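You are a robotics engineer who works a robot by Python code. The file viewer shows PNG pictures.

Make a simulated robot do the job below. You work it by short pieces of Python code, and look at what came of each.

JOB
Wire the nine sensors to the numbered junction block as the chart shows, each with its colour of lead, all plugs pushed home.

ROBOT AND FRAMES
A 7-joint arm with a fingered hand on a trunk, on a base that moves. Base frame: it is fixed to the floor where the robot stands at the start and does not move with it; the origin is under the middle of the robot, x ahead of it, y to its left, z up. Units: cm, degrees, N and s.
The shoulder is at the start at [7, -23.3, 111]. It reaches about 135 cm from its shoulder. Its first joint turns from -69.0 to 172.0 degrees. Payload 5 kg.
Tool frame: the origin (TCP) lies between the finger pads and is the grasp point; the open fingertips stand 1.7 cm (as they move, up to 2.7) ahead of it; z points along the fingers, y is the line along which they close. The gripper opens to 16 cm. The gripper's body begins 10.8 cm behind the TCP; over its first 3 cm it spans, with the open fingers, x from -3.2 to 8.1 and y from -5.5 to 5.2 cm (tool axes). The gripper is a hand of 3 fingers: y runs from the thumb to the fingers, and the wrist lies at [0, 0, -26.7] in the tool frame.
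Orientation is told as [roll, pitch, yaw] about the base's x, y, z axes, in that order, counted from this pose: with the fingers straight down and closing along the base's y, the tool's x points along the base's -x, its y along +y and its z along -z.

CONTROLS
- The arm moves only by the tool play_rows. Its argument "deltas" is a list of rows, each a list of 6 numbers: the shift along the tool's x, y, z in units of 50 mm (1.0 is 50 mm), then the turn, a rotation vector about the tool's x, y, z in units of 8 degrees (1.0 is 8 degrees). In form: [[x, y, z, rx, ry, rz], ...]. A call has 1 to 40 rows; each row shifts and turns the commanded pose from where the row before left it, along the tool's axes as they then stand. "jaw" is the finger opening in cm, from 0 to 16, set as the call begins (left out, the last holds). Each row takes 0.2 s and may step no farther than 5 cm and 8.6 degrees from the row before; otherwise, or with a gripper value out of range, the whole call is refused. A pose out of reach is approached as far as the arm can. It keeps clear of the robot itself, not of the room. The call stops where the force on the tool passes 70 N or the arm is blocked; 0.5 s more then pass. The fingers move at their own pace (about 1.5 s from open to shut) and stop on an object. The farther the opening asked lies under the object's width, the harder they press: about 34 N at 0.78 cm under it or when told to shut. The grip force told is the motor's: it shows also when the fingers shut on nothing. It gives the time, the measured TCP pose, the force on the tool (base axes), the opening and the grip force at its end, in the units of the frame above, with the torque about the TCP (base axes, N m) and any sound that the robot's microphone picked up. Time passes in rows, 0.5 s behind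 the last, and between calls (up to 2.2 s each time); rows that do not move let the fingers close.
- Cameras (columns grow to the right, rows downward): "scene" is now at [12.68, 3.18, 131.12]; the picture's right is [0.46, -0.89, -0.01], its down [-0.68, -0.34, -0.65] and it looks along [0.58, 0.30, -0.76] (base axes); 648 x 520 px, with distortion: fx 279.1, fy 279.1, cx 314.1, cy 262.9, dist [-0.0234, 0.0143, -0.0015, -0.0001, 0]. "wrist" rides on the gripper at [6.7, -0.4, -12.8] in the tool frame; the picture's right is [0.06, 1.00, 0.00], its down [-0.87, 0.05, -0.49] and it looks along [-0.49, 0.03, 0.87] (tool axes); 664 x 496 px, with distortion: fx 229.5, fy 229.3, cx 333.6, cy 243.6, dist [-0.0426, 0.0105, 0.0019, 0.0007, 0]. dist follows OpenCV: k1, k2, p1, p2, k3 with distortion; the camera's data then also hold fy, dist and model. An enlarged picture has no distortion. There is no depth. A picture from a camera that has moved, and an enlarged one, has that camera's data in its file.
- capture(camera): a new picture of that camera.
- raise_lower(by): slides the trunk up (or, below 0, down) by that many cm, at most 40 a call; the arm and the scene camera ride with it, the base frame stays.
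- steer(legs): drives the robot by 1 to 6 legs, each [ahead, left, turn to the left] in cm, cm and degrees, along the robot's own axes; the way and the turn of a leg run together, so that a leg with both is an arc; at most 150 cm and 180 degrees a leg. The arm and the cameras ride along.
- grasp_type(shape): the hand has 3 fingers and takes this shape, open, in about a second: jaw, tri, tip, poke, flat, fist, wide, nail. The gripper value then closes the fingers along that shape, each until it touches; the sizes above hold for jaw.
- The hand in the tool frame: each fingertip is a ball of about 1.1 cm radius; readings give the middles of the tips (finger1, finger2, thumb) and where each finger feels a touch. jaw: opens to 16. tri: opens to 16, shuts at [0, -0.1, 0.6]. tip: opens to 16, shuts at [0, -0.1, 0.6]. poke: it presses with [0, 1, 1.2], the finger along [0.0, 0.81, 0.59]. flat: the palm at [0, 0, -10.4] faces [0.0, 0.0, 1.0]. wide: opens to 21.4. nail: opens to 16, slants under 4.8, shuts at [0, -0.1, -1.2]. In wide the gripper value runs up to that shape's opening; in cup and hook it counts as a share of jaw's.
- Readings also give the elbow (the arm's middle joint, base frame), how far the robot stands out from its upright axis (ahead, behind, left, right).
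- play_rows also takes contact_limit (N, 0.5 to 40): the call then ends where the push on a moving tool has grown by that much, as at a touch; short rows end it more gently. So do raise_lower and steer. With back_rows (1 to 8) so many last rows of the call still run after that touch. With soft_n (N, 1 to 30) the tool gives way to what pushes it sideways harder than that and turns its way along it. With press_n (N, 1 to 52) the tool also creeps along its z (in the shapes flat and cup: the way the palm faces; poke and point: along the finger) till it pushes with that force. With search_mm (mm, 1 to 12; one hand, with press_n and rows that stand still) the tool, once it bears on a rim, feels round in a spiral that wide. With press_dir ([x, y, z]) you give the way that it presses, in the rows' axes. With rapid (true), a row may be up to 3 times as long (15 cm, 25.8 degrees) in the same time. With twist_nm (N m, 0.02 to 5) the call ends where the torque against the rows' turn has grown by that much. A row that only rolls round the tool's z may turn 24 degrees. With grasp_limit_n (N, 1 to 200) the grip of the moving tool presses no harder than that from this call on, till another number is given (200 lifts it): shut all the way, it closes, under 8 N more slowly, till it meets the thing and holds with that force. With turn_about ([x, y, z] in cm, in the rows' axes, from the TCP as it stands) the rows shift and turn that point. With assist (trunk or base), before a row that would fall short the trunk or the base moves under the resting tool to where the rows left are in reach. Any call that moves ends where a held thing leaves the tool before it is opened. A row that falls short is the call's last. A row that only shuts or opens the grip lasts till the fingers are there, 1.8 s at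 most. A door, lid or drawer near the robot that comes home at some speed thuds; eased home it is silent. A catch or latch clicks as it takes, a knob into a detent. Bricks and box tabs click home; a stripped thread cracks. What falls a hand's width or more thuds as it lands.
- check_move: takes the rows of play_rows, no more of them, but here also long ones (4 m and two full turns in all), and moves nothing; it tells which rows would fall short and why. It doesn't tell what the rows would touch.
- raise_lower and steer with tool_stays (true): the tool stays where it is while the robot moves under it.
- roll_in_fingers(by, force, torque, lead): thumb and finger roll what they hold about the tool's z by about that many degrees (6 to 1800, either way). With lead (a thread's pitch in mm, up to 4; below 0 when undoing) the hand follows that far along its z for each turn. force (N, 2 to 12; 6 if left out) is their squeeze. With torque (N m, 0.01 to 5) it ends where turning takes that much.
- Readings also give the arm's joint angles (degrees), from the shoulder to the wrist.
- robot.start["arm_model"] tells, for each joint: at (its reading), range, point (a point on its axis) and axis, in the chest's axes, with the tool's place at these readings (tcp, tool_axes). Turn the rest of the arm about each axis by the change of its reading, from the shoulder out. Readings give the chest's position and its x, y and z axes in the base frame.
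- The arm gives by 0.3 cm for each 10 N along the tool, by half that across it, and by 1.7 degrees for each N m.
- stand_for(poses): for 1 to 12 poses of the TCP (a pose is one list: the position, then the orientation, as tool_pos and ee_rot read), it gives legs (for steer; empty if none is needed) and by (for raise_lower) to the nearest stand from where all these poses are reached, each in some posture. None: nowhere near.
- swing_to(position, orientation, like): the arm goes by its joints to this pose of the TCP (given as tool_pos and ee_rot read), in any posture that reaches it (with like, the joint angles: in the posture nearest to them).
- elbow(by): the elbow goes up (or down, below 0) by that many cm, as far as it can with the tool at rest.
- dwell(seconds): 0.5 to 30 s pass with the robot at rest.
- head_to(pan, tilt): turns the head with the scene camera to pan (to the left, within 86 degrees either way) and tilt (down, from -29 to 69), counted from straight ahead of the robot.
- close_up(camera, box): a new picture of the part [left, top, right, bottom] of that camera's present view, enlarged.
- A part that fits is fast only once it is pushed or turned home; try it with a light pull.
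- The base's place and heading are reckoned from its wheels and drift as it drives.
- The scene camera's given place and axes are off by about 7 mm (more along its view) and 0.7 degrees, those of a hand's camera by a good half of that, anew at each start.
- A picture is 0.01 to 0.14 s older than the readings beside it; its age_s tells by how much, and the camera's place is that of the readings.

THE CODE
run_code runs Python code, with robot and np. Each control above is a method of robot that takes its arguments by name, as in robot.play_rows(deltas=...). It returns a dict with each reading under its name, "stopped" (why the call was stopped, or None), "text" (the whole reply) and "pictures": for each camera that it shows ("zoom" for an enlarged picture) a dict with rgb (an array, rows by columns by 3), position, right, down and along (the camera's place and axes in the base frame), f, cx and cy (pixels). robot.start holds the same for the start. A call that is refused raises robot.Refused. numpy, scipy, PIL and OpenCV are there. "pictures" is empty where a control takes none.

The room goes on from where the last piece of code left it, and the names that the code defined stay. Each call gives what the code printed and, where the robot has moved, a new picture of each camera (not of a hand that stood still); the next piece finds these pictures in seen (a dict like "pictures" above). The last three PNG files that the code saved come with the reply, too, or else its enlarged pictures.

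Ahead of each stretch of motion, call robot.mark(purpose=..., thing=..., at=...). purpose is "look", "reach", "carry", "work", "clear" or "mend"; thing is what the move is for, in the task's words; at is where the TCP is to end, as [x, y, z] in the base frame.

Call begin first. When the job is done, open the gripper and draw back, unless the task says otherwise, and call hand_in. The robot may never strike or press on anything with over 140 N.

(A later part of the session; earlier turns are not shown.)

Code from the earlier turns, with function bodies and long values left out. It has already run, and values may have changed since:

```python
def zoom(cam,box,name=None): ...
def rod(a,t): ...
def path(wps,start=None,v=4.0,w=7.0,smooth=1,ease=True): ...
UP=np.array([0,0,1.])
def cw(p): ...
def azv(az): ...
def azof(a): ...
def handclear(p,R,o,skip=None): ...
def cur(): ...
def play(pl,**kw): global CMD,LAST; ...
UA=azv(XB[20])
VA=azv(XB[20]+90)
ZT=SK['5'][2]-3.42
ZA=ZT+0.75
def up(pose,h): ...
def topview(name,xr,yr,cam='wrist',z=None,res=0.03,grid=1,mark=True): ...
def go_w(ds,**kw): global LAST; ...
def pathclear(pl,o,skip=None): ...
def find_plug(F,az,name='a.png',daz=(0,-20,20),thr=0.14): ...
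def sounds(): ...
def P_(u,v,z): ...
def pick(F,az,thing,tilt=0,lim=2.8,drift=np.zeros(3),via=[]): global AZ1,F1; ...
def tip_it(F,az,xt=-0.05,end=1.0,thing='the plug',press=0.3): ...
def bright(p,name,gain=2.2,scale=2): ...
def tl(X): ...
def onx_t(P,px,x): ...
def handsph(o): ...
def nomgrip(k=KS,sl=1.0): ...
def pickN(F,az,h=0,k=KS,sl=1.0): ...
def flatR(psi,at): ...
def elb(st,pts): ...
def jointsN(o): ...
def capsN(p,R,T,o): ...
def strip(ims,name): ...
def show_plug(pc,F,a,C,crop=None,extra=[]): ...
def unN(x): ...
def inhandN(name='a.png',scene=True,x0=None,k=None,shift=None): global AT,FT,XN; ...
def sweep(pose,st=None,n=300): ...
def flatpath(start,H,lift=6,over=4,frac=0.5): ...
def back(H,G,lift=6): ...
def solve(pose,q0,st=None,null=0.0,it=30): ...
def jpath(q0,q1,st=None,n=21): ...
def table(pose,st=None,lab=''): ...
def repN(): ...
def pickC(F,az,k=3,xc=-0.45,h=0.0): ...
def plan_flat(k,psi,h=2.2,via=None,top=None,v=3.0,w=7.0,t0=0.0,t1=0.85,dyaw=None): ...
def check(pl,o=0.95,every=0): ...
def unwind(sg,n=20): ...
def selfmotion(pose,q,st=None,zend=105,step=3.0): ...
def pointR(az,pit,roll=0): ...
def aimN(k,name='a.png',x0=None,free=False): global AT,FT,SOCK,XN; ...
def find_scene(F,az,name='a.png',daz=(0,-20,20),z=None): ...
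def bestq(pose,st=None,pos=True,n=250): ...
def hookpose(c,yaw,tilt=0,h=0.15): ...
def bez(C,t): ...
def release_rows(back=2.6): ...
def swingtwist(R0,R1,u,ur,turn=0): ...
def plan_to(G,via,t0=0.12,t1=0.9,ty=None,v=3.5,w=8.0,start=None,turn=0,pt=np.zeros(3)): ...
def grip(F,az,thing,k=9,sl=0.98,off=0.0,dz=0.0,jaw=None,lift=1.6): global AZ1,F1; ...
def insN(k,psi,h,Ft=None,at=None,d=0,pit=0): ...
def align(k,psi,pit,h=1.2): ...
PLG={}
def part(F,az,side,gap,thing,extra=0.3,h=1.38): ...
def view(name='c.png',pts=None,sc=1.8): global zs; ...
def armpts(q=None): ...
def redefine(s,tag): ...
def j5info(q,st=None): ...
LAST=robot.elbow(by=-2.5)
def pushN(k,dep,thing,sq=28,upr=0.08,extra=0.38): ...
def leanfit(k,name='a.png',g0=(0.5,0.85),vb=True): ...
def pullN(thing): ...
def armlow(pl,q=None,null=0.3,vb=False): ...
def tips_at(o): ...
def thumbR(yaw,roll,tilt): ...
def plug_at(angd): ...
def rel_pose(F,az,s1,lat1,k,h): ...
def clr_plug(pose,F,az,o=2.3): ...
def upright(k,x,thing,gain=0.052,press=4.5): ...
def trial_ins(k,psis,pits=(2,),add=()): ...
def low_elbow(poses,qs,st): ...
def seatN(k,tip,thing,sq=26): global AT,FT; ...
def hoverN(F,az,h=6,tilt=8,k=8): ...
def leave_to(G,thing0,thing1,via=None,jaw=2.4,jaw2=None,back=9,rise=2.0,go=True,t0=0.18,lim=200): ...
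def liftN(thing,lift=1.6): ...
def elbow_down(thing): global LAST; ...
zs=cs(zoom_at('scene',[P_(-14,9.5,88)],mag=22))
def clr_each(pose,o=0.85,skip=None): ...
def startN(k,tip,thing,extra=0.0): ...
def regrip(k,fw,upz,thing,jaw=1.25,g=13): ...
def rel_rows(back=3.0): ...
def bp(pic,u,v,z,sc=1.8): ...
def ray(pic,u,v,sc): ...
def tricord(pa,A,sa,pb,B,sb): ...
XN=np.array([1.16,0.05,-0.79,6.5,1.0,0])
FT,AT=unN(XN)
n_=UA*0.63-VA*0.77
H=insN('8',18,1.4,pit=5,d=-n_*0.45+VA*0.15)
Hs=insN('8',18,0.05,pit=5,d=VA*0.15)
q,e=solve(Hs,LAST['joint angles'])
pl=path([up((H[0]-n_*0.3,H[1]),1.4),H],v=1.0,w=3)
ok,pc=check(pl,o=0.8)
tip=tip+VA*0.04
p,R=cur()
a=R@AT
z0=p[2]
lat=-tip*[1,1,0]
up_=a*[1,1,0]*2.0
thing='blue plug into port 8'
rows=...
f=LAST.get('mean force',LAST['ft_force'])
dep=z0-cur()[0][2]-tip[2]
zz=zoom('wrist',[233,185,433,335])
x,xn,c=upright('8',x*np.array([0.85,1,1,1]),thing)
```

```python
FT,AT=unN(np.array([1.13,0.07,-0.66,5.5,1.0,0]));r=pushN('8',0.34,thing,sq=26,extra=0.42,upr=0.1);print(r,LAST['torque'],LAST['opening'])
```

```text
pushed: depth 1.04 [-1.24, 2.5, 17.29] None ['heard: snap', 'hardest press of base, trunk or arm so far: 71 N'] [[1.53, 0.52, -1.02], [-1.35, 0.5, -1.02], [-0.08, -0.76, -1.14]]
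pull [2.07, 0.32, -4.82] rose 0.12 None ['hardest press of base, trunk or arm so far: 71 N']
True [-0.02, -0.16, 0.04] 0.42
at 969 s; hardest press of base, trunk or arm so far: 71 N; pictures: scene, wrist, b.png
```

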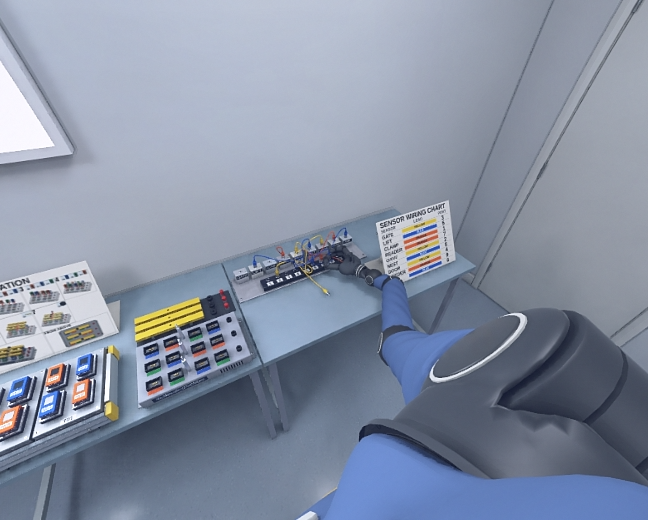

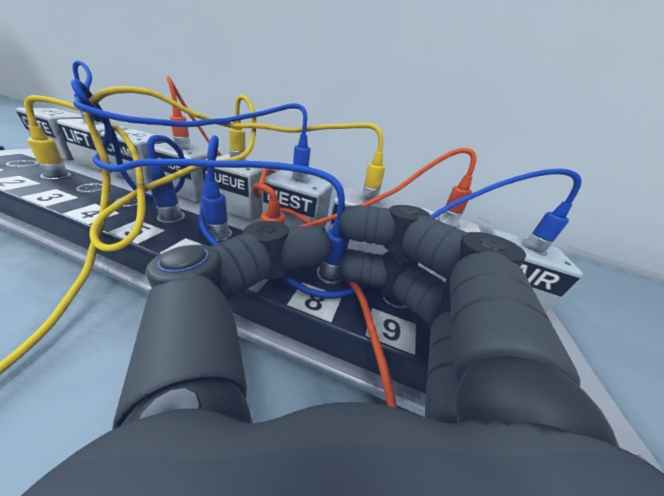

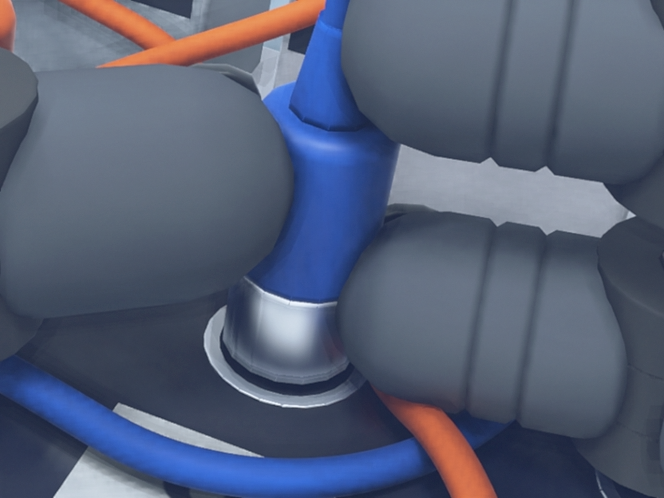

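```python
view('c.png');P=bp(zs,722,634,ZA);print(P)
F,az,pz=find_scene(P,200);PLG['yF1']=(F,az)
G=hoverN(F,az,h=5,tilt=5,k=10)
RELUP=True
leave_to(G,'blue plug in port 8','yellow plug for port 4',via=[G[0]+UP*9],jaw=1.7,jaw2=2.3,back=8,rise=4,go=False)
rl,zb=rel_rows();print([clr_each(x,o=1.7,skip='8') for x in rl])
RELUP=False
rl,zb=rel_rows();print([clr_each(x,o=1.7,skip='8') for x in rl])
```

```text
[31.04 41.15 84.75]
plug [31.14 41.4  84.75] az -129.9 score 0.06 uv [-27.1  -2.1]
j5 low 93.1 margin 0(j5) chart 7.1 err 0.1 q [ 32.  54. -31.  75. -83. -32. 141.] elbow [ -8.  23. 127.]
19 rows {'table': 2.78, 'wall': 24.13, 'sens': 4.47, 'block': 0.43, 'chart': 2.17, 'plugs': 0.29} | every row is in reach
after release {'table': 4.85, 'wall': 27.25, 'sens': 7.81, 'block': 3.37, 'chart': 3.15, 'plugs': 2.96}
[{'7': [0.66, 0.5, 1.34]}, {'7': [0.57, 0.4, 1.26]}, {'7': [0.8, 0.51, 1.16]}, {'7': [1.59, 1.1, 1.23]}, {}, {}]
[{'7': [0.66, 0.5, 1.34]}, {'7': [0.61, 0.52, 1.45]}, {'7': [0.84, 0.69, 1.51]}, {}, {}]
at 969 s; hardest press of base, trunk or arm so far: 71 N; pictures: scene, wrist, c.png, a.png
```

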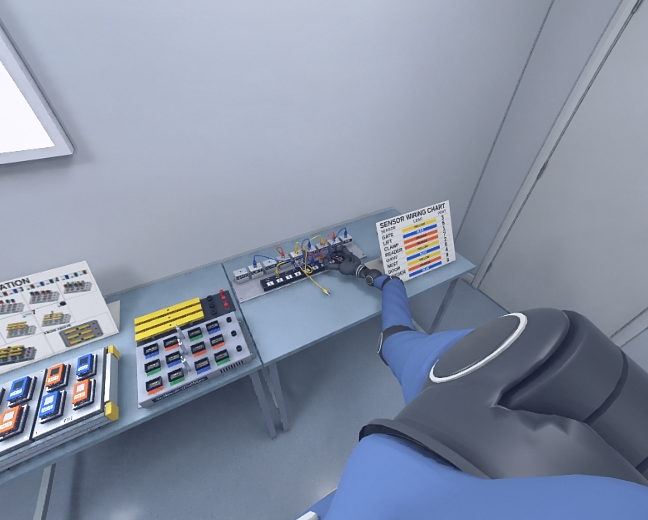

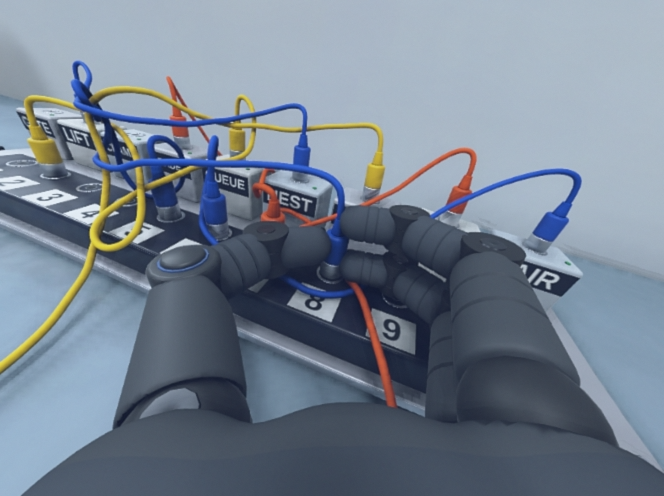

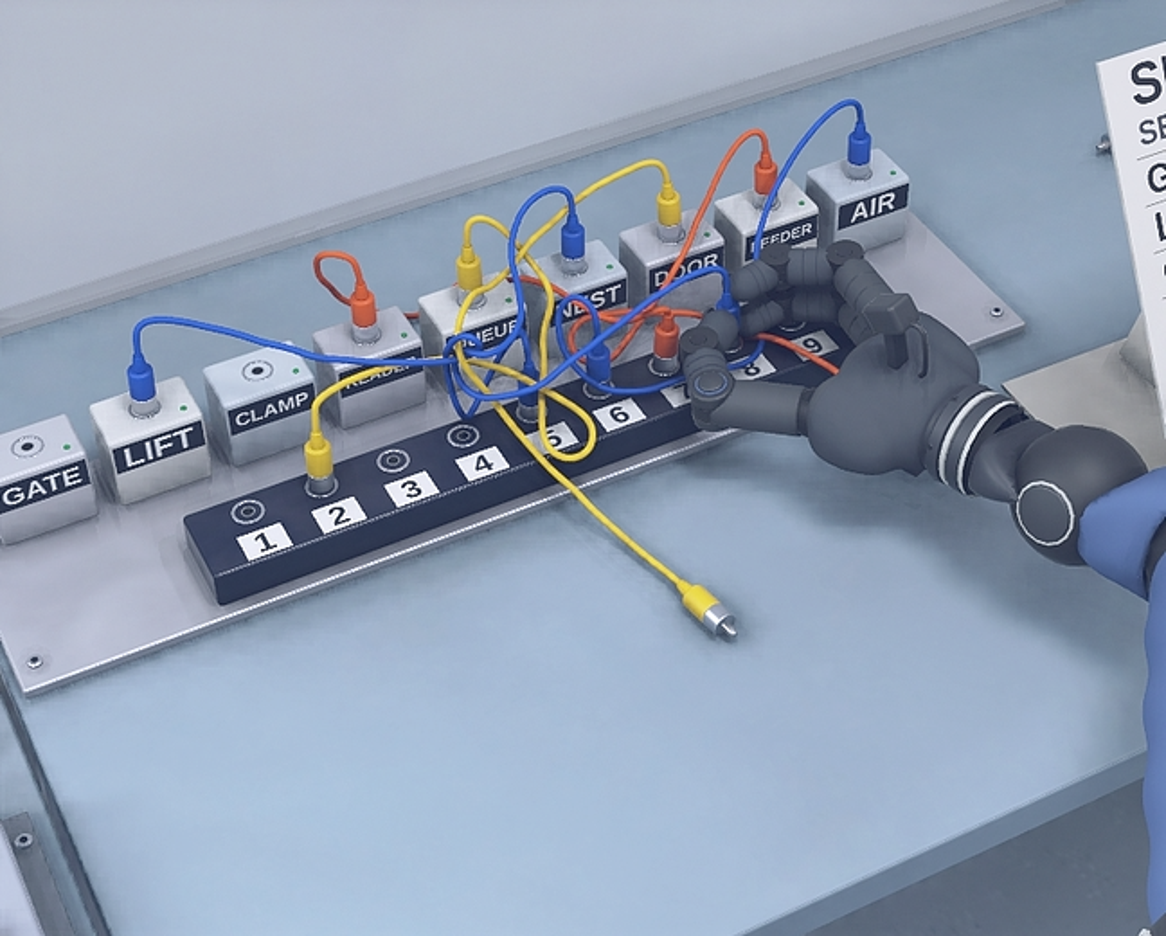

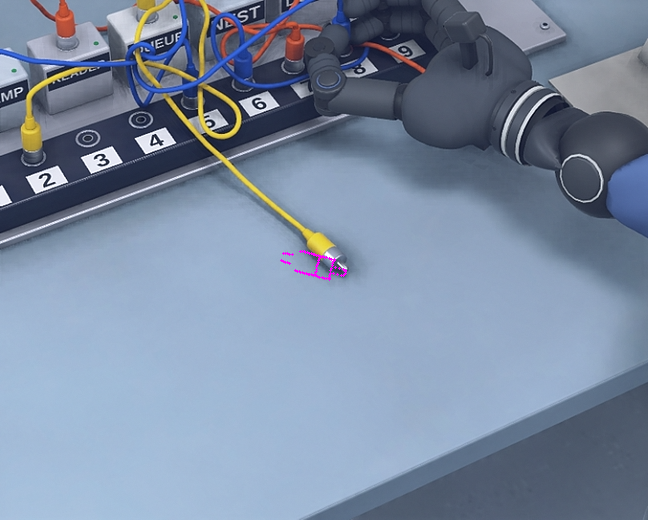

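```python
A_=bp(zs,727,625,ZA);B_=bp(zs,683,583,ZA+0.2);print(A_,B_,azof(A_-B_))
F,az,pz=find_scene(A_,azof(A_-B_),daz=(0,-8,8));PLG['yF1']=(F,az)
G=hoverN(F,az,h=5,tilt=5,k=10)
RELUP=False
for t0 in (0.18,0.3):
    leave_to(G,'blue plug in port 8','yellow plug for port 4',via=[G[0]+UP*9],jaw=1.7,jaw2=2.3,back=7,rise=5,go=False,t0=t0)
```

```text
[31.56 40.64 84.75] [35.21 41.81 84.95] -162.1365404869185
plug [31.33 41.2  84.75] az -147.0 score 0.07 uv [-26.9  -2.4]
j5 low 93.0 margin 0(j5) chart 7.1 err 0.8 q [ 32.  53. -29.  74. -83. -34. 157.] elbow [ -8.  23. 126.]
18 rows {'table': 2.58, 'wall': 24.22, 'sens': 4.57, 'block': 0.23, 'chart': 2.15, 'plugs': 0.31} | every row is in reach
after release {'table': 3.78, 'wall': 27.06, 'sens': 7.4, 'block': 1.47, 'chart': 2.57, 'plugs': 2.39}
j5 low 93.0 margin 0(j5) chart 7.1 err 0.8 q [ 32.  52. -28.  74. -83. -34. 156.] elbow [ -8.  24. 126.]
19 rows {'table': 2.58, 'wall': 24.22, 'sens': 4.57, 'block': 0.23, 'chart': 2.15, 'plugs': 0.31} | every row is in reach
after release {'table': 3.78, 'wall': 27.06, 'sens': 7.4, 'block': 1.47, 'chart': 2.57, 'plugs': 2.39}
at 969 s; hardest press of base, trunk or arm so far: 71 N; pictures: scene, wrist, a.png
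```

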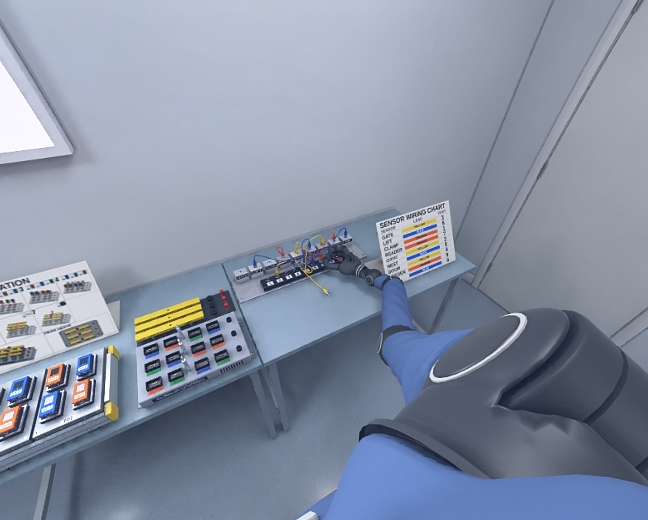

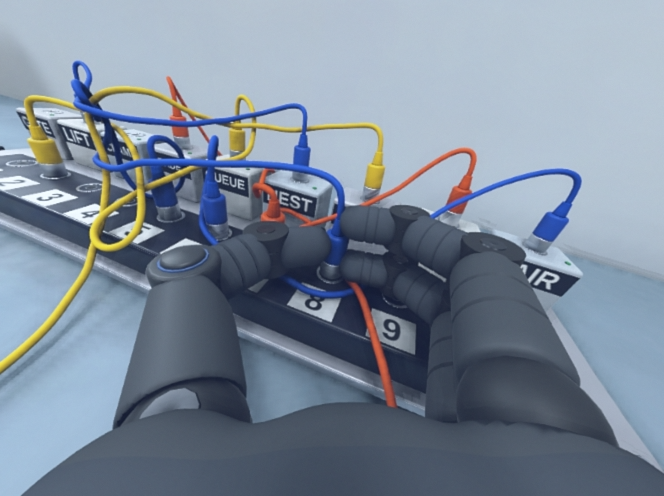

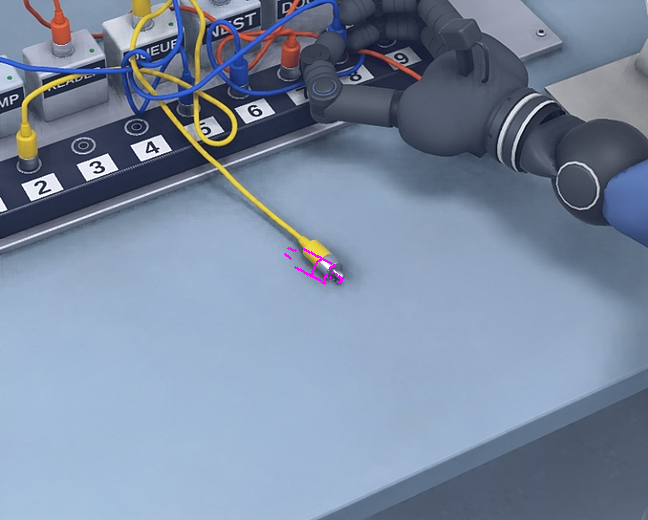

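```python
F,az=np.array([31.56,40.64,ZA]),199;PLG['yF1']=(F,az);G=hoverN(F,az,h=5,tilt=5,k=10)
rl,zb=rel_rows()
for psi,pt_ in ((5,15),(-5,15),(-15,20),(-10,35),(-20,40)):
    Rm=rod(azv(97+psi),np.radians(pt_))@flatR(7+psi,AT)
    for pm in (P_(-18,-8,96),):
        pl=path([(rl[-1][0]-zb*2.5+UP*1.5,rl[-1][1]),(pm,Rm),(G[0]+UP*4,G[1]),G],v=3.5,w=7.5,start=rl[-1])
        print(psi,pt_,len(pl));armlow(rl+pl[1:]);armlow(rl+pl[1:],null=0)
```

```text
5 15 17
j5 low 93.0 margin 0(j5) chart 7.1 err 1.0 q [  27.    8.   47.   79.  -54. -105.   88.] elbow [-14.  57. 107.]
j5 low 92.8 margin 0(j5) chart 7.1 err 0.5 q [  34.    6.   58.   73.  -82. -112.  106.] elbow [ -9.  60. 110.]
-5 15 18
j5 low 93.0 margin 8(j6) chart 7.1 err 0.0 q [  27.    8.   46.   79.  -52. -105.   86.] elbow [-14.  57. 106.]
j5 low 92.8 margin 8(j6) chart 7.1 err 0.0 q [  28.    8.   48.   78.  -57. -105.   90.] elbow [-14.  57. 107.]
-15 20 19
j5 low 93.0 margin 10(j6) chart 7.1 err 0.0 q [  25.    8.   42.   81.  -39. -103.   76.] elbow [-16.  56. 105.]
j5 low 92.8 margin 11(j6) chart 7.1 err 0.0 q [  23.    9.   39.   82.  -28. -102.   68.] elbow [-17.  55. 105.]
-10 35 18
j5 low 93.0 margin 9(j6) chart 7.1 err 0.0 q [  26.    8.   45.   80.  -47. -104.   82.] elbow [-15.  56. 106.]
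j5 low 92.8 margin 10(j6) chart 7.1 err 0.0 q [  26.    8.   44.   80.  -44. -104.   80.] elbow [-15.  56. 106.]
-20 40 19
j5 low 93.0 margin 11(j6) chart 7.1 err 0.0 q [  23.    9.   39.   82.  -28. -102.   68.] elbow [-17.  55. 105.]
j5 low 92.8 margin 11(j6) chart 7.1 err 0.0 q [  22.    9.   37.   83.  -20. -102.   63.] elbow [-17.  55. 105.]
at 969 s; hardest press of base, trunk or arm so far: 71 N; pictures: none, as the robot has not moved
```

```python
def leave_wp(W,thing0,thing1,jaw=1.7,jaw2=2.3,go=True,b=2.5,r=1.5):
    rl,zb=rel_rows();pl=path([(rl[-1][0]-zb*b+UP*r,rl[-1][1])]+W,v=3.5,w=7.5,start=rl[-1])
    armlow(rl+pl[1:]);ok,pc=check(rl+pl[1:],o=jaw);pc2=pathclear(pl,jaw2);print('after release',pc2)
    if not go or not ok or min(pc2.values())<0.7: return False
    robot.mark(purpose='clear',thing=thing0,at=list(map(float,rl[-1][0])))
    play(rl,jaw=jaw,grasp_limit_n=200,contact_limit=12)
    if LAST['stopped']: return False
    robot.mark(purpose='reach',thing=thing1,at=list(map(float,W[-1][0])))
    play(pl,grasp_limit_n=200,jaw=jaw2);return not LAST['stopped']
Rm=rod(azv(97-15),np.radians(25))@flatR(7-15,AT)
r=leave_wp([(P_(-19,-8,96),Rm),(G[0]+UP*4,G[1]),G],'blue plug in port 8','yellow plug for port 4');print(r)
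view('c.png');topview('b.png',(22,46),(26,56))
```

```text
j5 low 93.0 margin 10(j6) chart 7.1 err 0.0 q [  25.    8.   42.   81.  -39. -103.   76.] elbow [-16.  56. 105.]
22 rows {'table': 2.58, 'wall': 24.22, 'sens': 4.57, 'block': 0.23, 'chart': 2.15, 'plugs': 0.31} | every row is in reach
after release {'table': 3.78, 'wall': 27.06, 'sens': 7.4, 'block': 1.47, 'chart': 2.57, 'plugs': 2.39}
t 970.8 stop None pos [48.8  31.87 91.11] err [-0.26  0.14  0.18] ang 0.2 F [0.1, -0.3, -0.6] open 1.8 grip 0.0 q [20.0, 23.5, 52.7, 46.1, -60.8, 0.5, 70.2] elb [-16.72, 40.22, 108.08]
    torque: [0.06, -0.02, -0.02] | fingertips: [[1.56, 1.9, -1.29], [-1.43, 1.9, -1.24], [0.05, -1.95, -1.23]] | joints allow a turn about the tool's z of: [280.0, -360.0] | hardest press of base, trunk or arm so far: 71 N
t 974.8 stop None pos [33.53 41.44 89.06] err [-0.09 -0.03  0.23] ang 0.3 F [-0.5, 0.0, 0.4] open 2.16 grip 0.1 q [23.1, 8.5, 39.4, 83.4, -26.9, -103.1, 67.3] elb [-17.14, 55.81, 104.88]
    torque: [0.03, 0.05, 0.0] | fingertips: [[1.42, 2.2, -1.13], [-1.5, 2.15, -1.21], [-0.01, -2.3, -1.34]] | joints allow a turn about the tool's z of: [180.0, -280.0] | hardest press of base, trunk or arm so far: 71 N
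True
at 975 s; hardest press of base, trunk or arm so far: 71 N; pictures: scene, wrist, c.png, b.png
```

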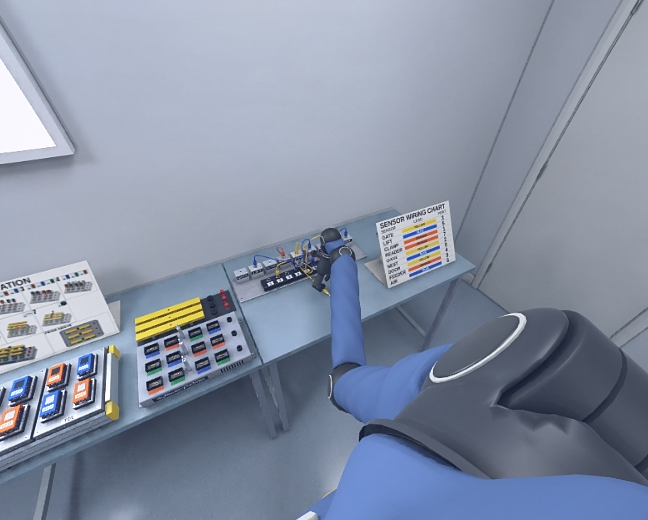

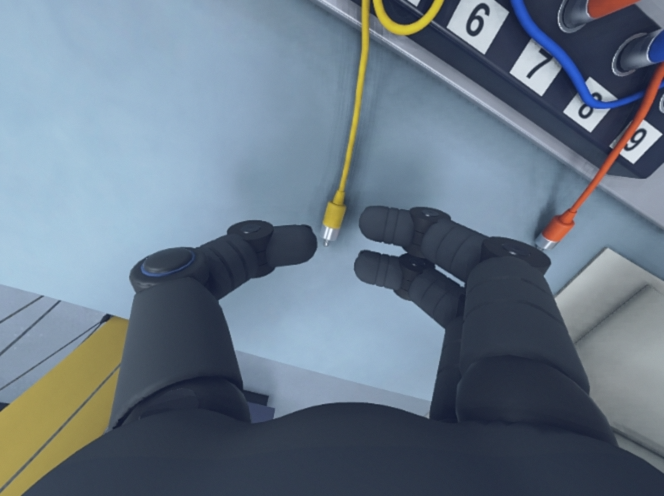

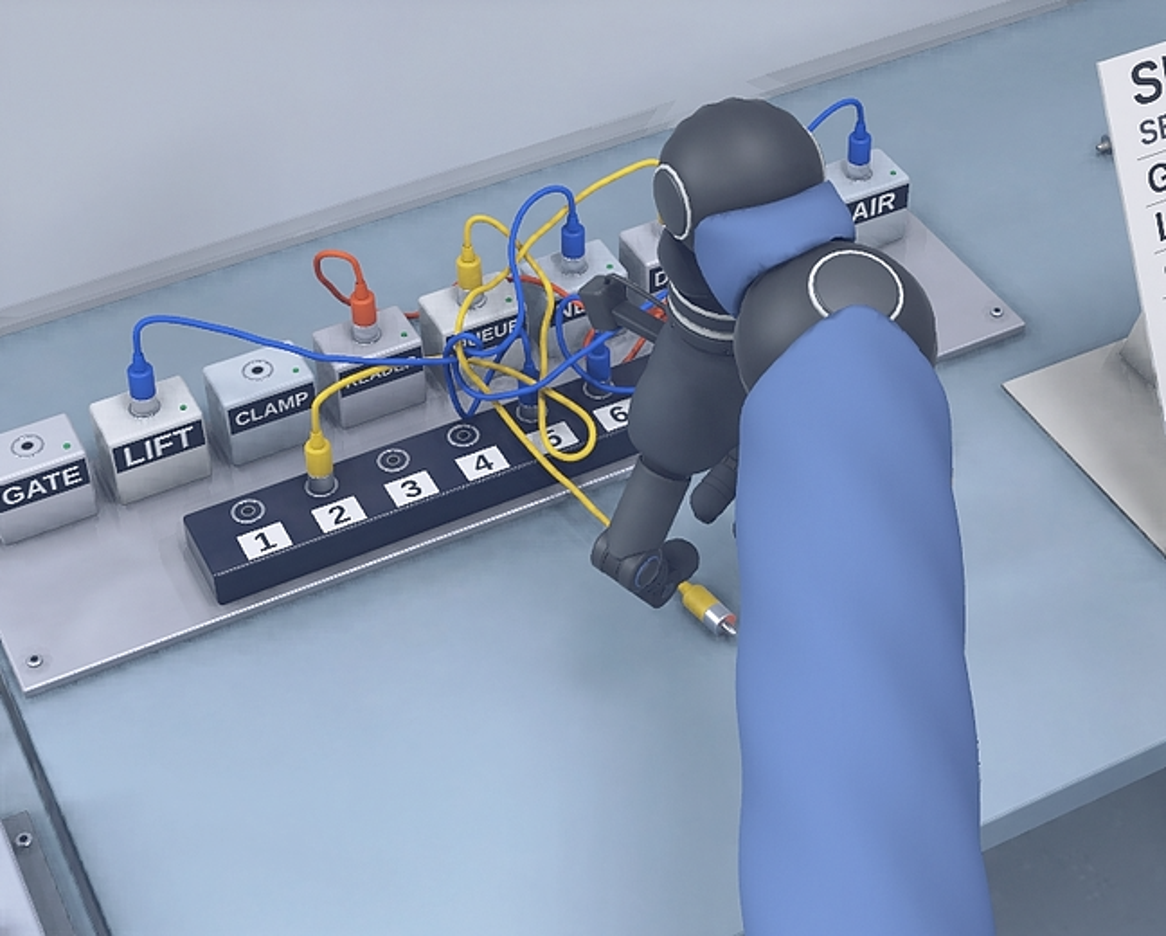

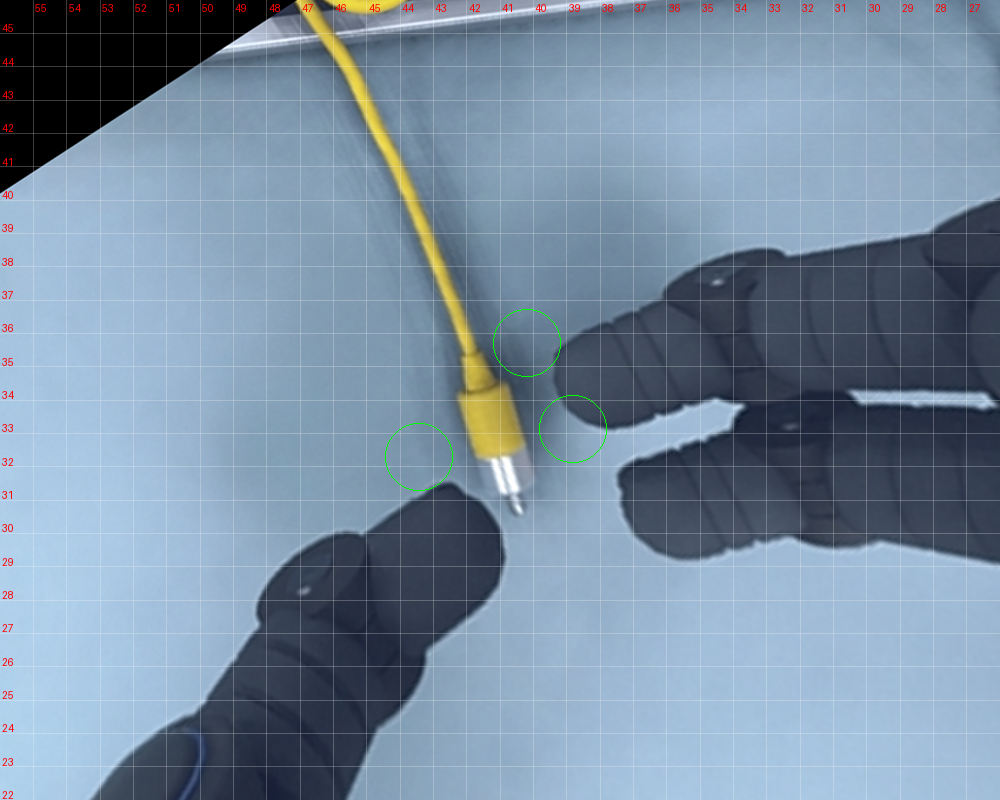

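```python
PO_w=cw(zoom('wrist',[484,110,664,270]));bright(PO_w,'c.png',1.2,1.0)
F,az=find_plug((31.6,40.8,ZA),197);PLG['yF1']=(F,az)
COL='y';r=grip(F,az,'yellow plug for port 4',k=10,sl=1.1);print(r,XN)
```

```text
plug [31.51 41.32 84.75] az -166.5 score 0.05 u -26.7
Traceback (most recent call last):
  File "code438", line 2, in <module>
    F,az=find_plug((31.6,40.8,ZA),197);PLG['yF1']=(F,az)
         ~~~~~~~~~^^^^^^^^^^^^^^^^^^^^
  File "code140", line 12, in find_plug
    if sc<thr: raise RuntimeError('plug not found')
               ^^^^^^^^^^^^^^^^^^^^^^^^^^^^^^^^^^^^
RuntimeError: plug not found
at 975 s; hardest press of base, trunk or arm so far: 71 N; pictures: c.png, a.png
```

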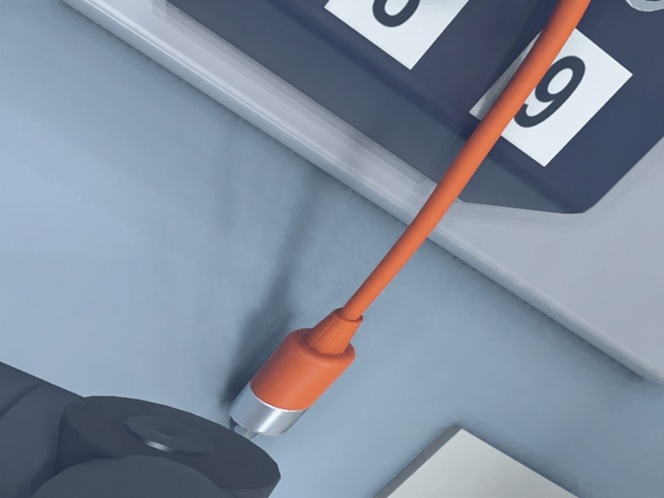

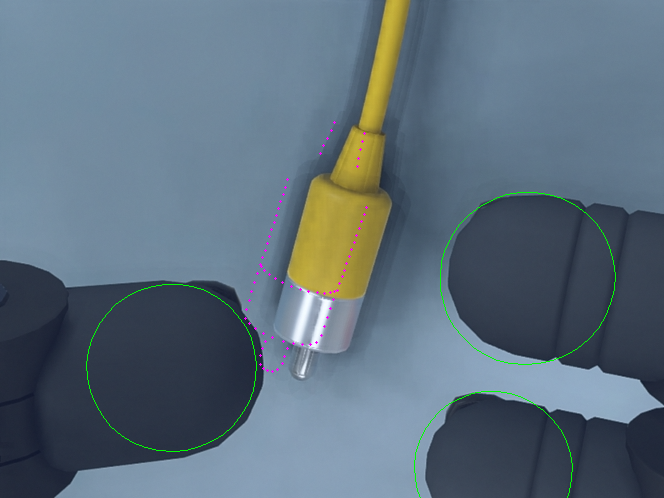

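```python
COL='y';F,az=find_plug((31.6,40.8,ZA),197);PLG['yF1']=(F,az)
r=grip(F,az,'yellow plug for port 4',k=10,sl=1.1);print(r,XN)
```

```text
plug [31.66 40.81 84.75] az -164.2 score 0.27 u -26.6
lateral [ 1.73  2.2  -2.45] s [4.17 1.29 1.96] h [1.17 1.26 1.37] skew 10.3
  F [0.0, -0.3, 1.9] None None
plug [31.72 40.73 84.75] az -162.7 score 0.24 u -26.5
  pressed h [0.98 0.99 1.14] [0.5, -0.2, 6.5] [True, True, True]
t 978.0 None h [1.07 1.05 1.08] p [34.01 41.63 83.82] F [0.08, -0.18, 6.15] op 1.0 6.2 tips [[1.5, 1.36, -1.25], [-1.5, 1.47, -1.23], [-0.03, -1.82, -1.27]] touch [[1.5, 1.07, -0.39], [-1.38, 1.01, -0.6], [-0.13, -1.22, -0.63]]
plug [31.81 40.89 84.75] az -160.6 score 0.18 u -26.4
lateral [ 1.21  1.66 -1.77] s [3.97 1.   2.09] h [1.07 1.05 1.08] skew 6.6
  squeezed 0.89 [[1.48, 0.69, -0.74], [-1.4, 0.71, -0.91], [-0.09, -0.8, -1.11]]
t 980.0 None h [2.46 2.42 2.63] p [33.82 41.73 85.25] F [1.0, -0.9, 0.2] op 0.83 14.4 tips [[1.47, 1.27, -1.21], [-1.48, 1.38, -1.17], [-0.02, -1.61, -1.39]] touch [[1.47, 0.46, -0.94], [-1.38, 0.64, -1.01], [-0.13, -0.76, -1.21]]
in hand: s2 1.15 y 0.03 z -0.76 skew 6.3 pitch 0.4 shift [-0.01  0.01] score 0.32 | tip [-3.43 -0.35 -0.78]
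True [ 1.15  0.03 -0.76  6.29  0.36 -0.01  0.01]
at 980 s; hardest press of base, trunk or arm so far: 71 N; pictures: scene, wrist, b.png, a.png
```

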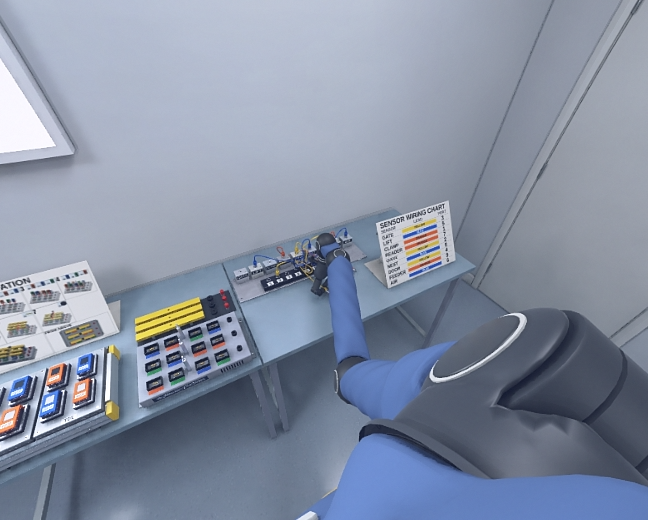

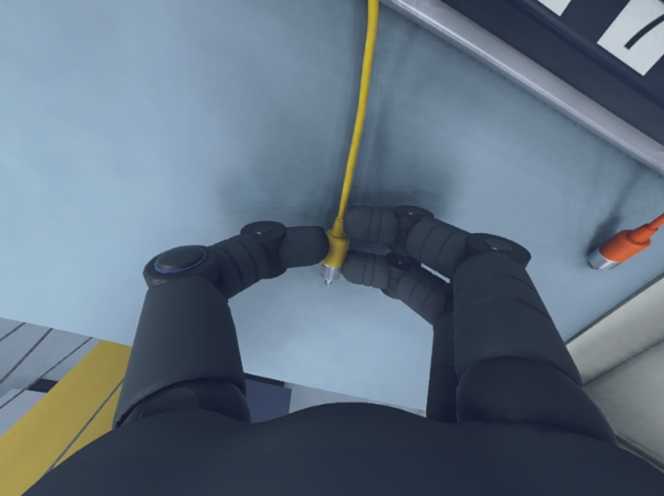

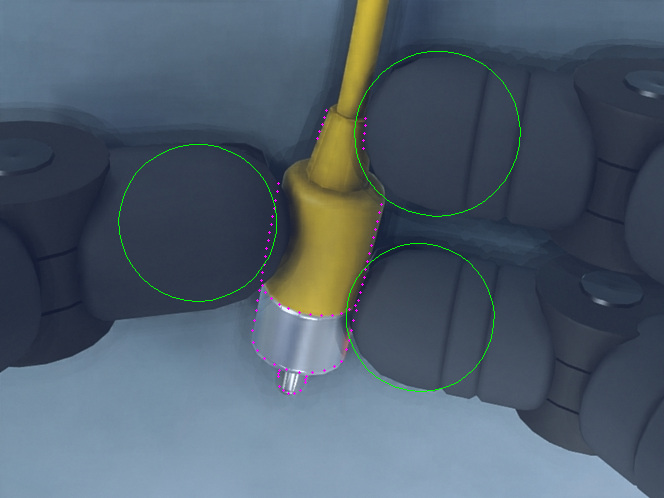

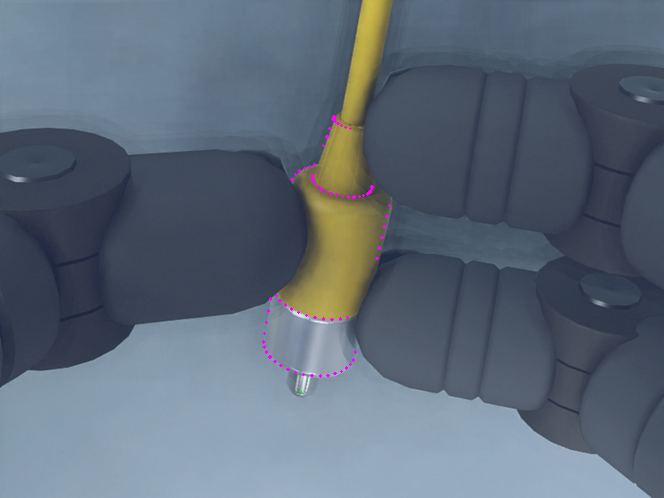

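```python
PO_w2=cw(zoom('wrist',[564,200,664,275]))
q0=[48,3,100,52,-50,-35,26]
for psi in (-12,-18,-24):
  for pit in (5,7):
    H=insN('4',psi,0.05,pit=pit);q,e=solve(H,q0);print(psi,pit,clr_each(H),handclear(*H,0.8),j5info(q),q.round(0))
H=insN('4',-18,2.4,pit=7);zb=azv(7-18);H0=(H[0]-zb*7.5+UP*0.3,H[1])
pl=plan_to(H0,[P_(-27,-1,92),P_(-24,7,93)],t0=0.12,t1=0.95,pt=FT,v=2.8,w=6.5)
q=armlow(pl);ok,pc=check(pl,o=0.8);print(j5info(q))
```

```text
-12 5 {'2': [1.25, 1.14, 1.89], '5': [-0.31, -0.16, 0.16]} {'table': 3.04, 'wall': 24.65, 'sens': 4.9, 'block': 0.35, 'chart': 30.5, 'plugs': -0.32} (array([15. , 56.7, 90.9]), 62, array([23.5, 52.6, 92. ]), 29) [ 48. -14. 105.  68. -48. -23.  22.]
-12 7 {'2': [1.2, 1.05, 1.75], '5': [-0.4, -0.24, 0.02]} {'table': 3.49, 'wall': 24.54, 'sens': 4.79, 'block': 0.36, 'chart': 30.51, 'plugs': -0.4} (array([15.3, 56.8, 92. ]), 61, array([23.7, 52.6, 92.9]), 29) [ 48. -15. 104.  69. -45. -25.  22.]
-18 5 {'2': [0.43, 0.3, 1.13], '5': [0.13, 0.24, 0.51]} {'table': 3.04, 'wall': 24.19, 'sens': 4.44, 'block': 0.35, 'chart': 30.85, 'plugs': 0.12} (array([15.5, 59.5, 91.5]), 64, array([23.9, 55.3, 92. ]), 26) [ 49. -16. 106.  68. -44. -18.  20.]
-18 7 {'2': [0.4, 0.21, 0.99], '5': [0.04, 0.15, 0.35]} {'table': 3.49, 'wall': 24.09, 'sens': 4.34, 'block': 0.36, 'chart': 30.84, 'plugs': 0.04} (array([15.7, 59.6, 92.6]), 63, array([24.1, 55.2, 92.9]), 27) [ 50. -17. 105.  70. -41. -19.  20.]
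-24 5 {'2': [-0.35, -0.52, 0.46], '5': [0.56, 0.65, 0.89]} {'table': 3.04, 'wall': 23.75, 'sens': 4.0, 'block': 0.35, 'chart': 31.28, 'plugs': -0.52} (array([16.1, 62.2, 92. ]), 66, array([24.5, 57.9, 92. ]), 24) [ 51. -17. 107.  68. -41. -11.  17.]
-24 7 {'2': [-0.34, -0.59, 0.31], '5': [0.48, 0.56, 0.72]} {'table': 3.49, 'wall': 23.65, 'sens': 3.9, 'block': 0.36, 'chart': 31.24, 'plugs': -0.58} (array([16.4, 62.3, 93.2]), 66, array([24.7, 57.8, 92.9]), 25) [ 51. -18. 106.  69. -38. -13.  17.]
j5 low 94.9 margin 12(j6) chart 26.4 err 0.0 q [  2.  14.   1.  85.  27. -11.  97.] elbow [-33.  46. 100.]
16 rows {'table': 1.54, 'wall': 31.22, 'sens': 11.67, 'block': 3.87, 'chart': 19.86, 'plugs': 5.36} | every row is in reach
(array([ 7.4, 58. , 94.9]), 14, array([16.7, 56.7, 95.6]), 76)
at 980 s; hardest press of base, trunk or arm so far: 71 N; pictures: scene, wrist, 4336_zoom.png
```

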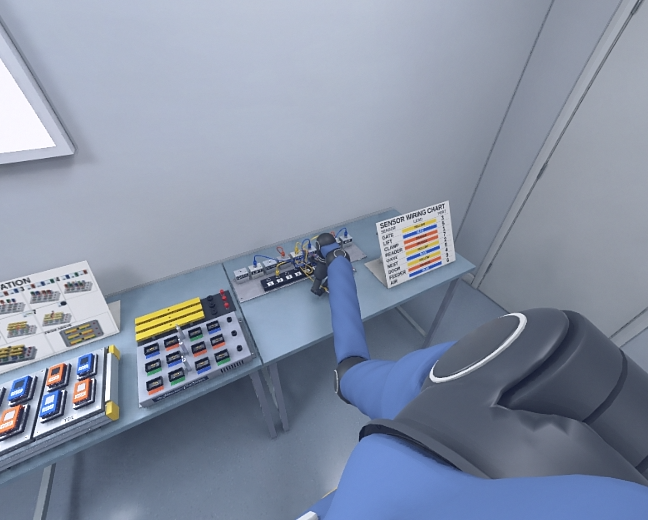

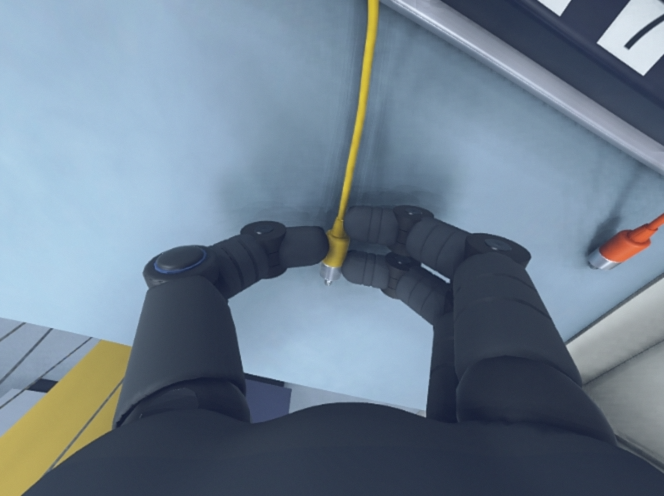

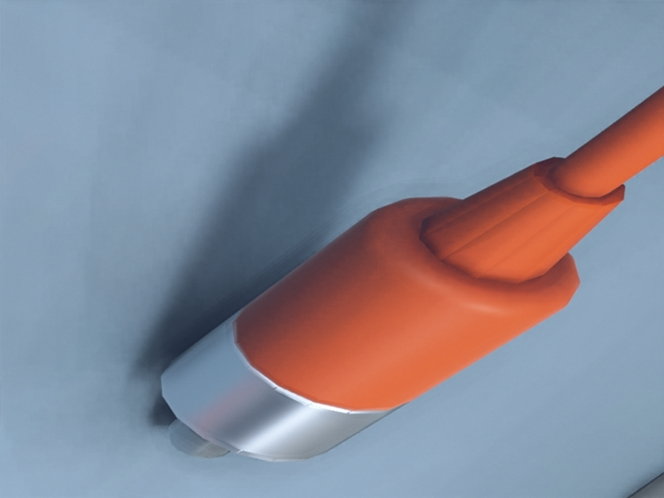

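```python
robot.mark(purpose='carry',thing='yellow plug for port 4',at=list(map(float,H0[0])))
play(pl);view('c.png',[P_(4,16,100),P_(-20,16,ZT),P_(4,-10,100),P_(-20,-10,ZT)]);zs1=zs
zw=cw(zoom('wrist',[183,125,483,350]));bright(zw,'b.png',1.3,1.5);inhandN(x0=list(XN[:5]),scene=True)
```

```text
t 983.7 stop None pos [42.73 51.65 92.55] err [0.03 0.03 0.06] ang 0.4 F [0.6, 0.1, -0.4] open 0.81 grip 13.8 q [2.2, 13.5, 1.9, 85.5, 26.5, -11.0, 96.5] elb [-33.65, 46.97, 100.0]
    torque: [0.02, 0.0, 0.0] | fingertips: [[1.47, 1.29, -1.37], [-1.48, 1.38, -1.17], [-0.02, -1.61, -1.39]] | touch: [[1.46, 0.44, -0.94], [-1.47, 0.58, -0.97], [-0.07, -0.69, -1.06]] | joints allow a turn about the tool's z of: [100.0, -320.0] | hardest press of base, trunk or arm so far: 71 N
in hand: s2 1.08 y 0.04 z -0.79 skew 6.3 pitch 1.2 shift [ 0.14 -0.01] score 0.56 | tip [-3.36 -0.33 -0.87]
at 984 s; hardest press of base, trunk or arm so far: 71 N; pictures: scene, wrist, c.png, b.png, a.png
```

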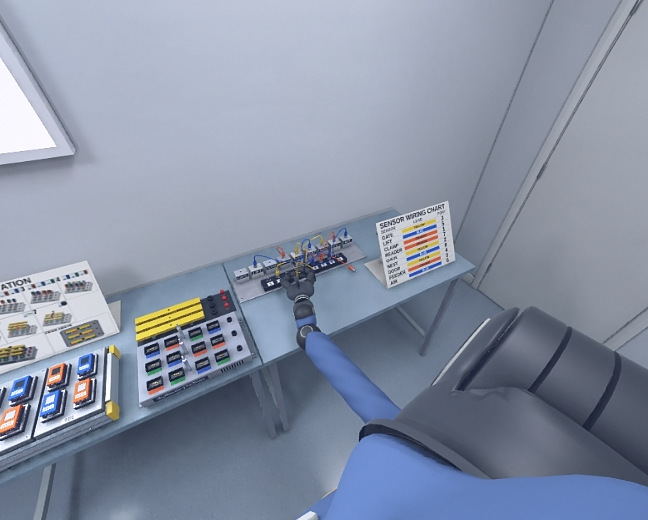

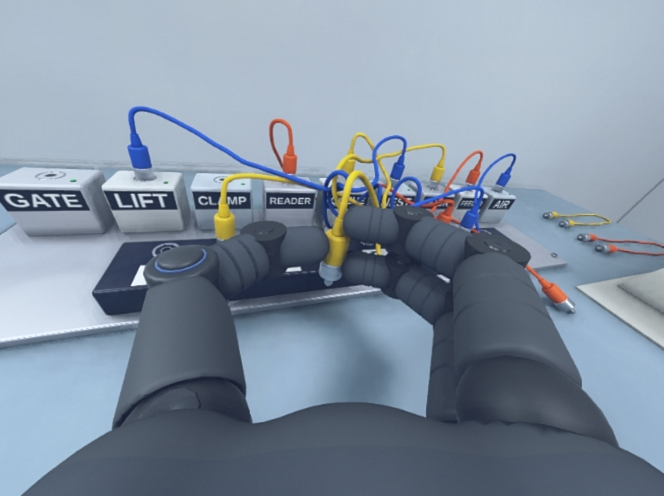

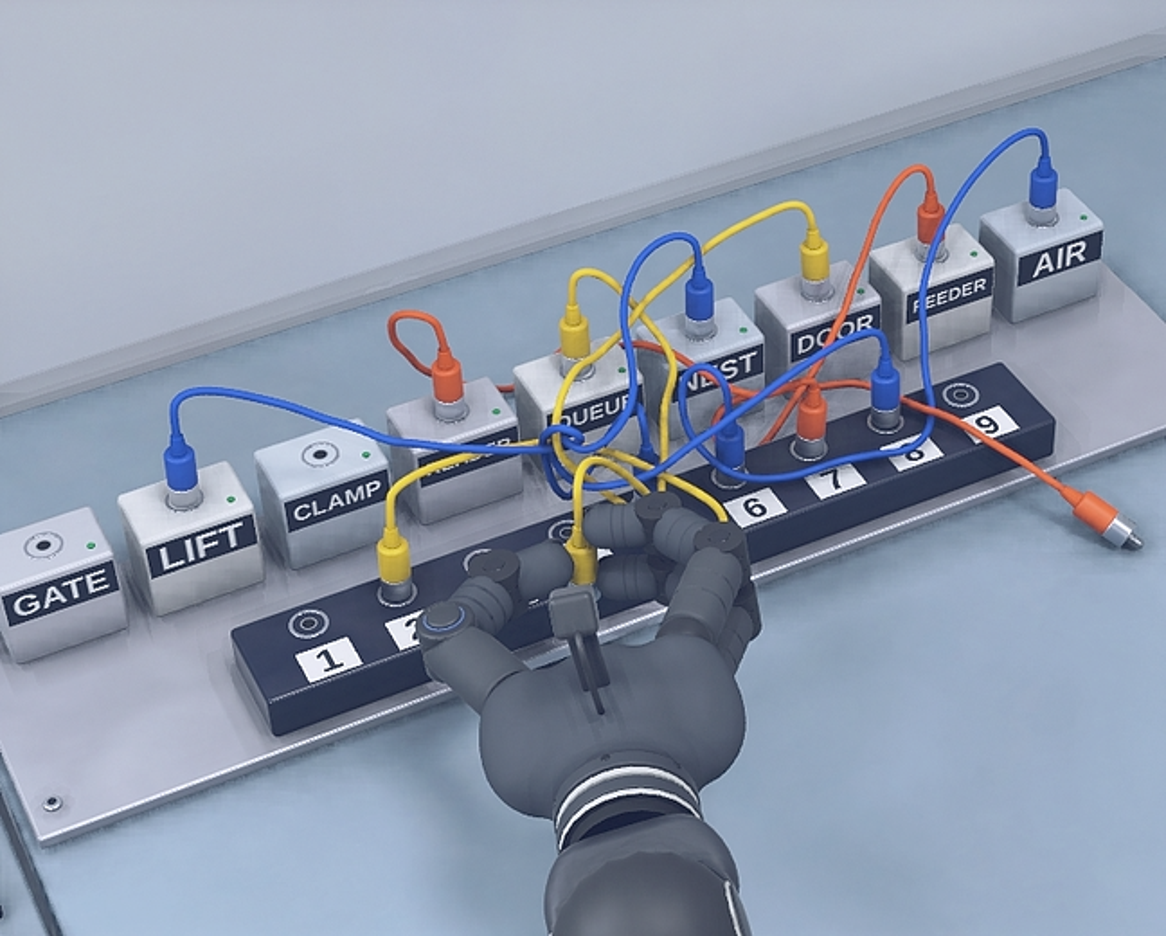

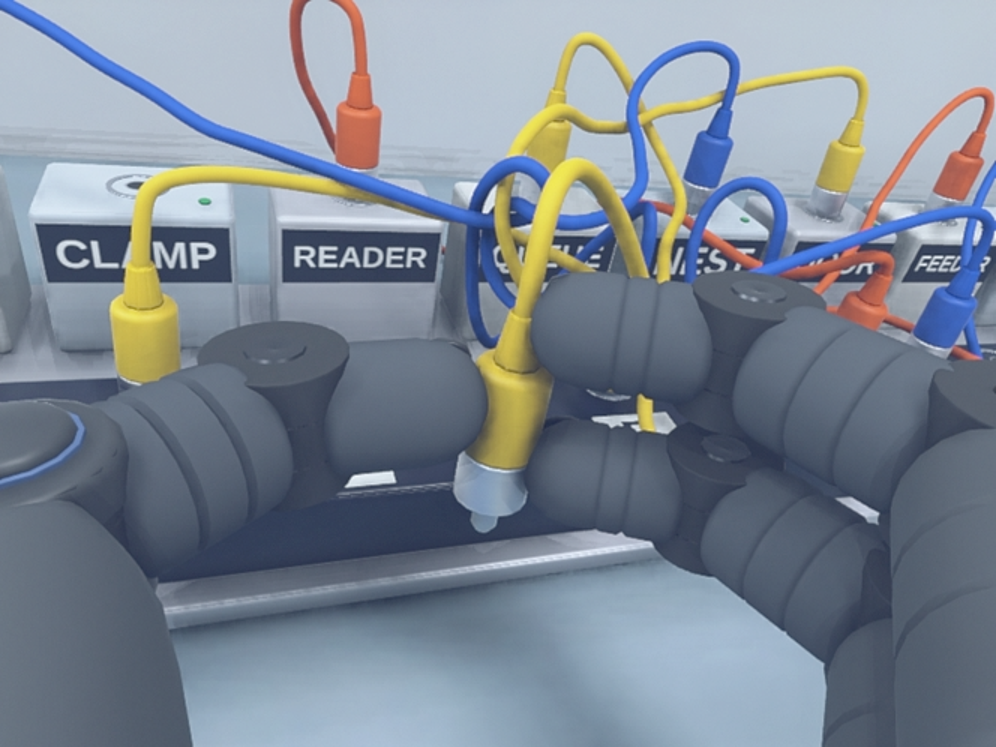

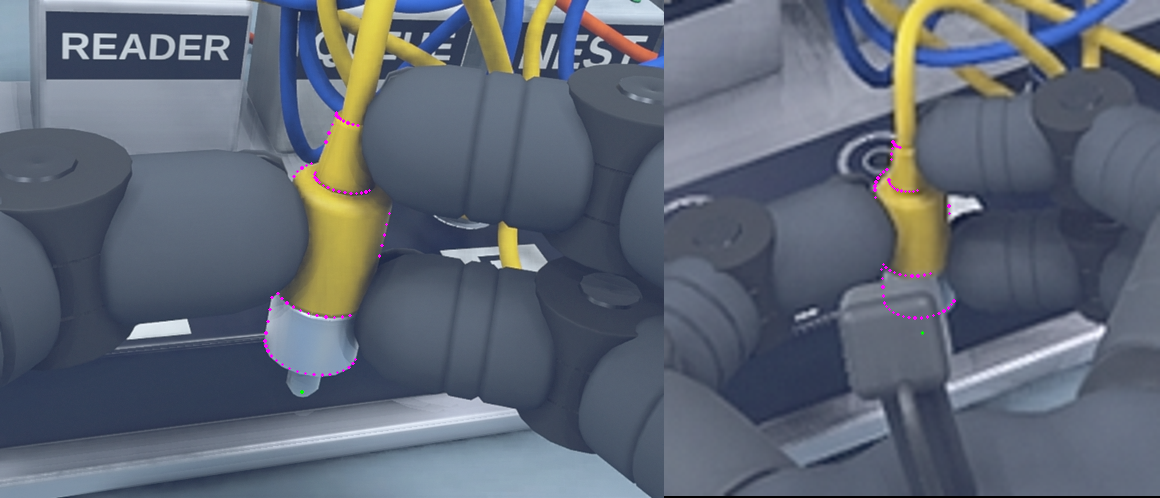

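```python
REAR_w=cw(zoom('wrist',[520,190,664,298]))
H=insN('4',-19,1.55,pit=6,d=VA*0.1);zb=azv(7-19)
pl=path([(H[0]-zb*4.5+UP*0.1,H[1]),H],v=1.3,w=3);q=armlow(pl);ok,pc=check(pl,o=0.8);Hs=insN('4',-19,0.05,pit=6);print(j5info(solve(Hs,q)[0]),clr_each(Hs))
if ok:
    robot.mark(purpose='carry',thing='yellow plug for port 4',at=list(map(float,H[0])))
    play(pl,contact_limit=7);view('c.png',[P_(4,16,100),P_(-20,16,ZT),P_(4,-10,100),P_(-20,-10,ZT)])
    zz=zoom('wrist',[233,165,473,345]);bright(zz,'b.png',1.3,1.5);tip=aimN('4',free=False)
```

```text
j5 low 93.4 margin 37(j2) chart 38.1 err 0.0 q [10. 15.  2. 72. 25. -5. 99.] elbow [-26.  48. 102.]
7 rows {'table': 4.52, 'wall': 24.03, 'sens': 4.37, 'block': 1.77, 'chart': 30.65, 'plugs': 0.18} | every row is in reach
(array([14.8, 57.5, 92.3]), 16, array([24. , 55.7, 92. ]), 74) {'2': [0.21, 0.1, 0.99], '5': [0.11, 0.26, 0.46]}
t 987.2 stop None pos [49.93 50.24 91.17] err [-0.09 -0.05 -0.12] ang 0.6 F [-1.2, 0.1, 1.2] open 0.81 grip 14.3 q [9.8, 14.5, 2.1, 73.7, 25.0, -6.1, 98.4] elb [-26.43, 48.59, 101.33]
    torque: [-0.04, 0.02, -0.02] | fingertips: [[1.47, 1.29, -1.37], [-1.48, 1.38, -1.17], [-0.02, -1.61, -1.39]] | touch: [[1.49, 0.61, -1.0], [-1.4, 0.68, -0.96], [-0.15, -0.76, -1.13]] | joints allow a turn about the tool's z of: [110.0, -360.0] | hardest press of base, trunk or arm so far: 71 N
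rings [-0.02  0.18] 10682 [-0.36 -0.53] 385
s2 1.05 y 0.06 z -0.78 skew 4.8 pitch 0.9 lam 0.01 score 0.35 | tip-socket u,v,z [-0.15 -0.23  0.48] lean u,v [ 6.4 -0.3]
at 987 s; hardest press of base, trunk or arm so far: 71 N; pictures: scene, wrist, c.png, b.png, a.png
```

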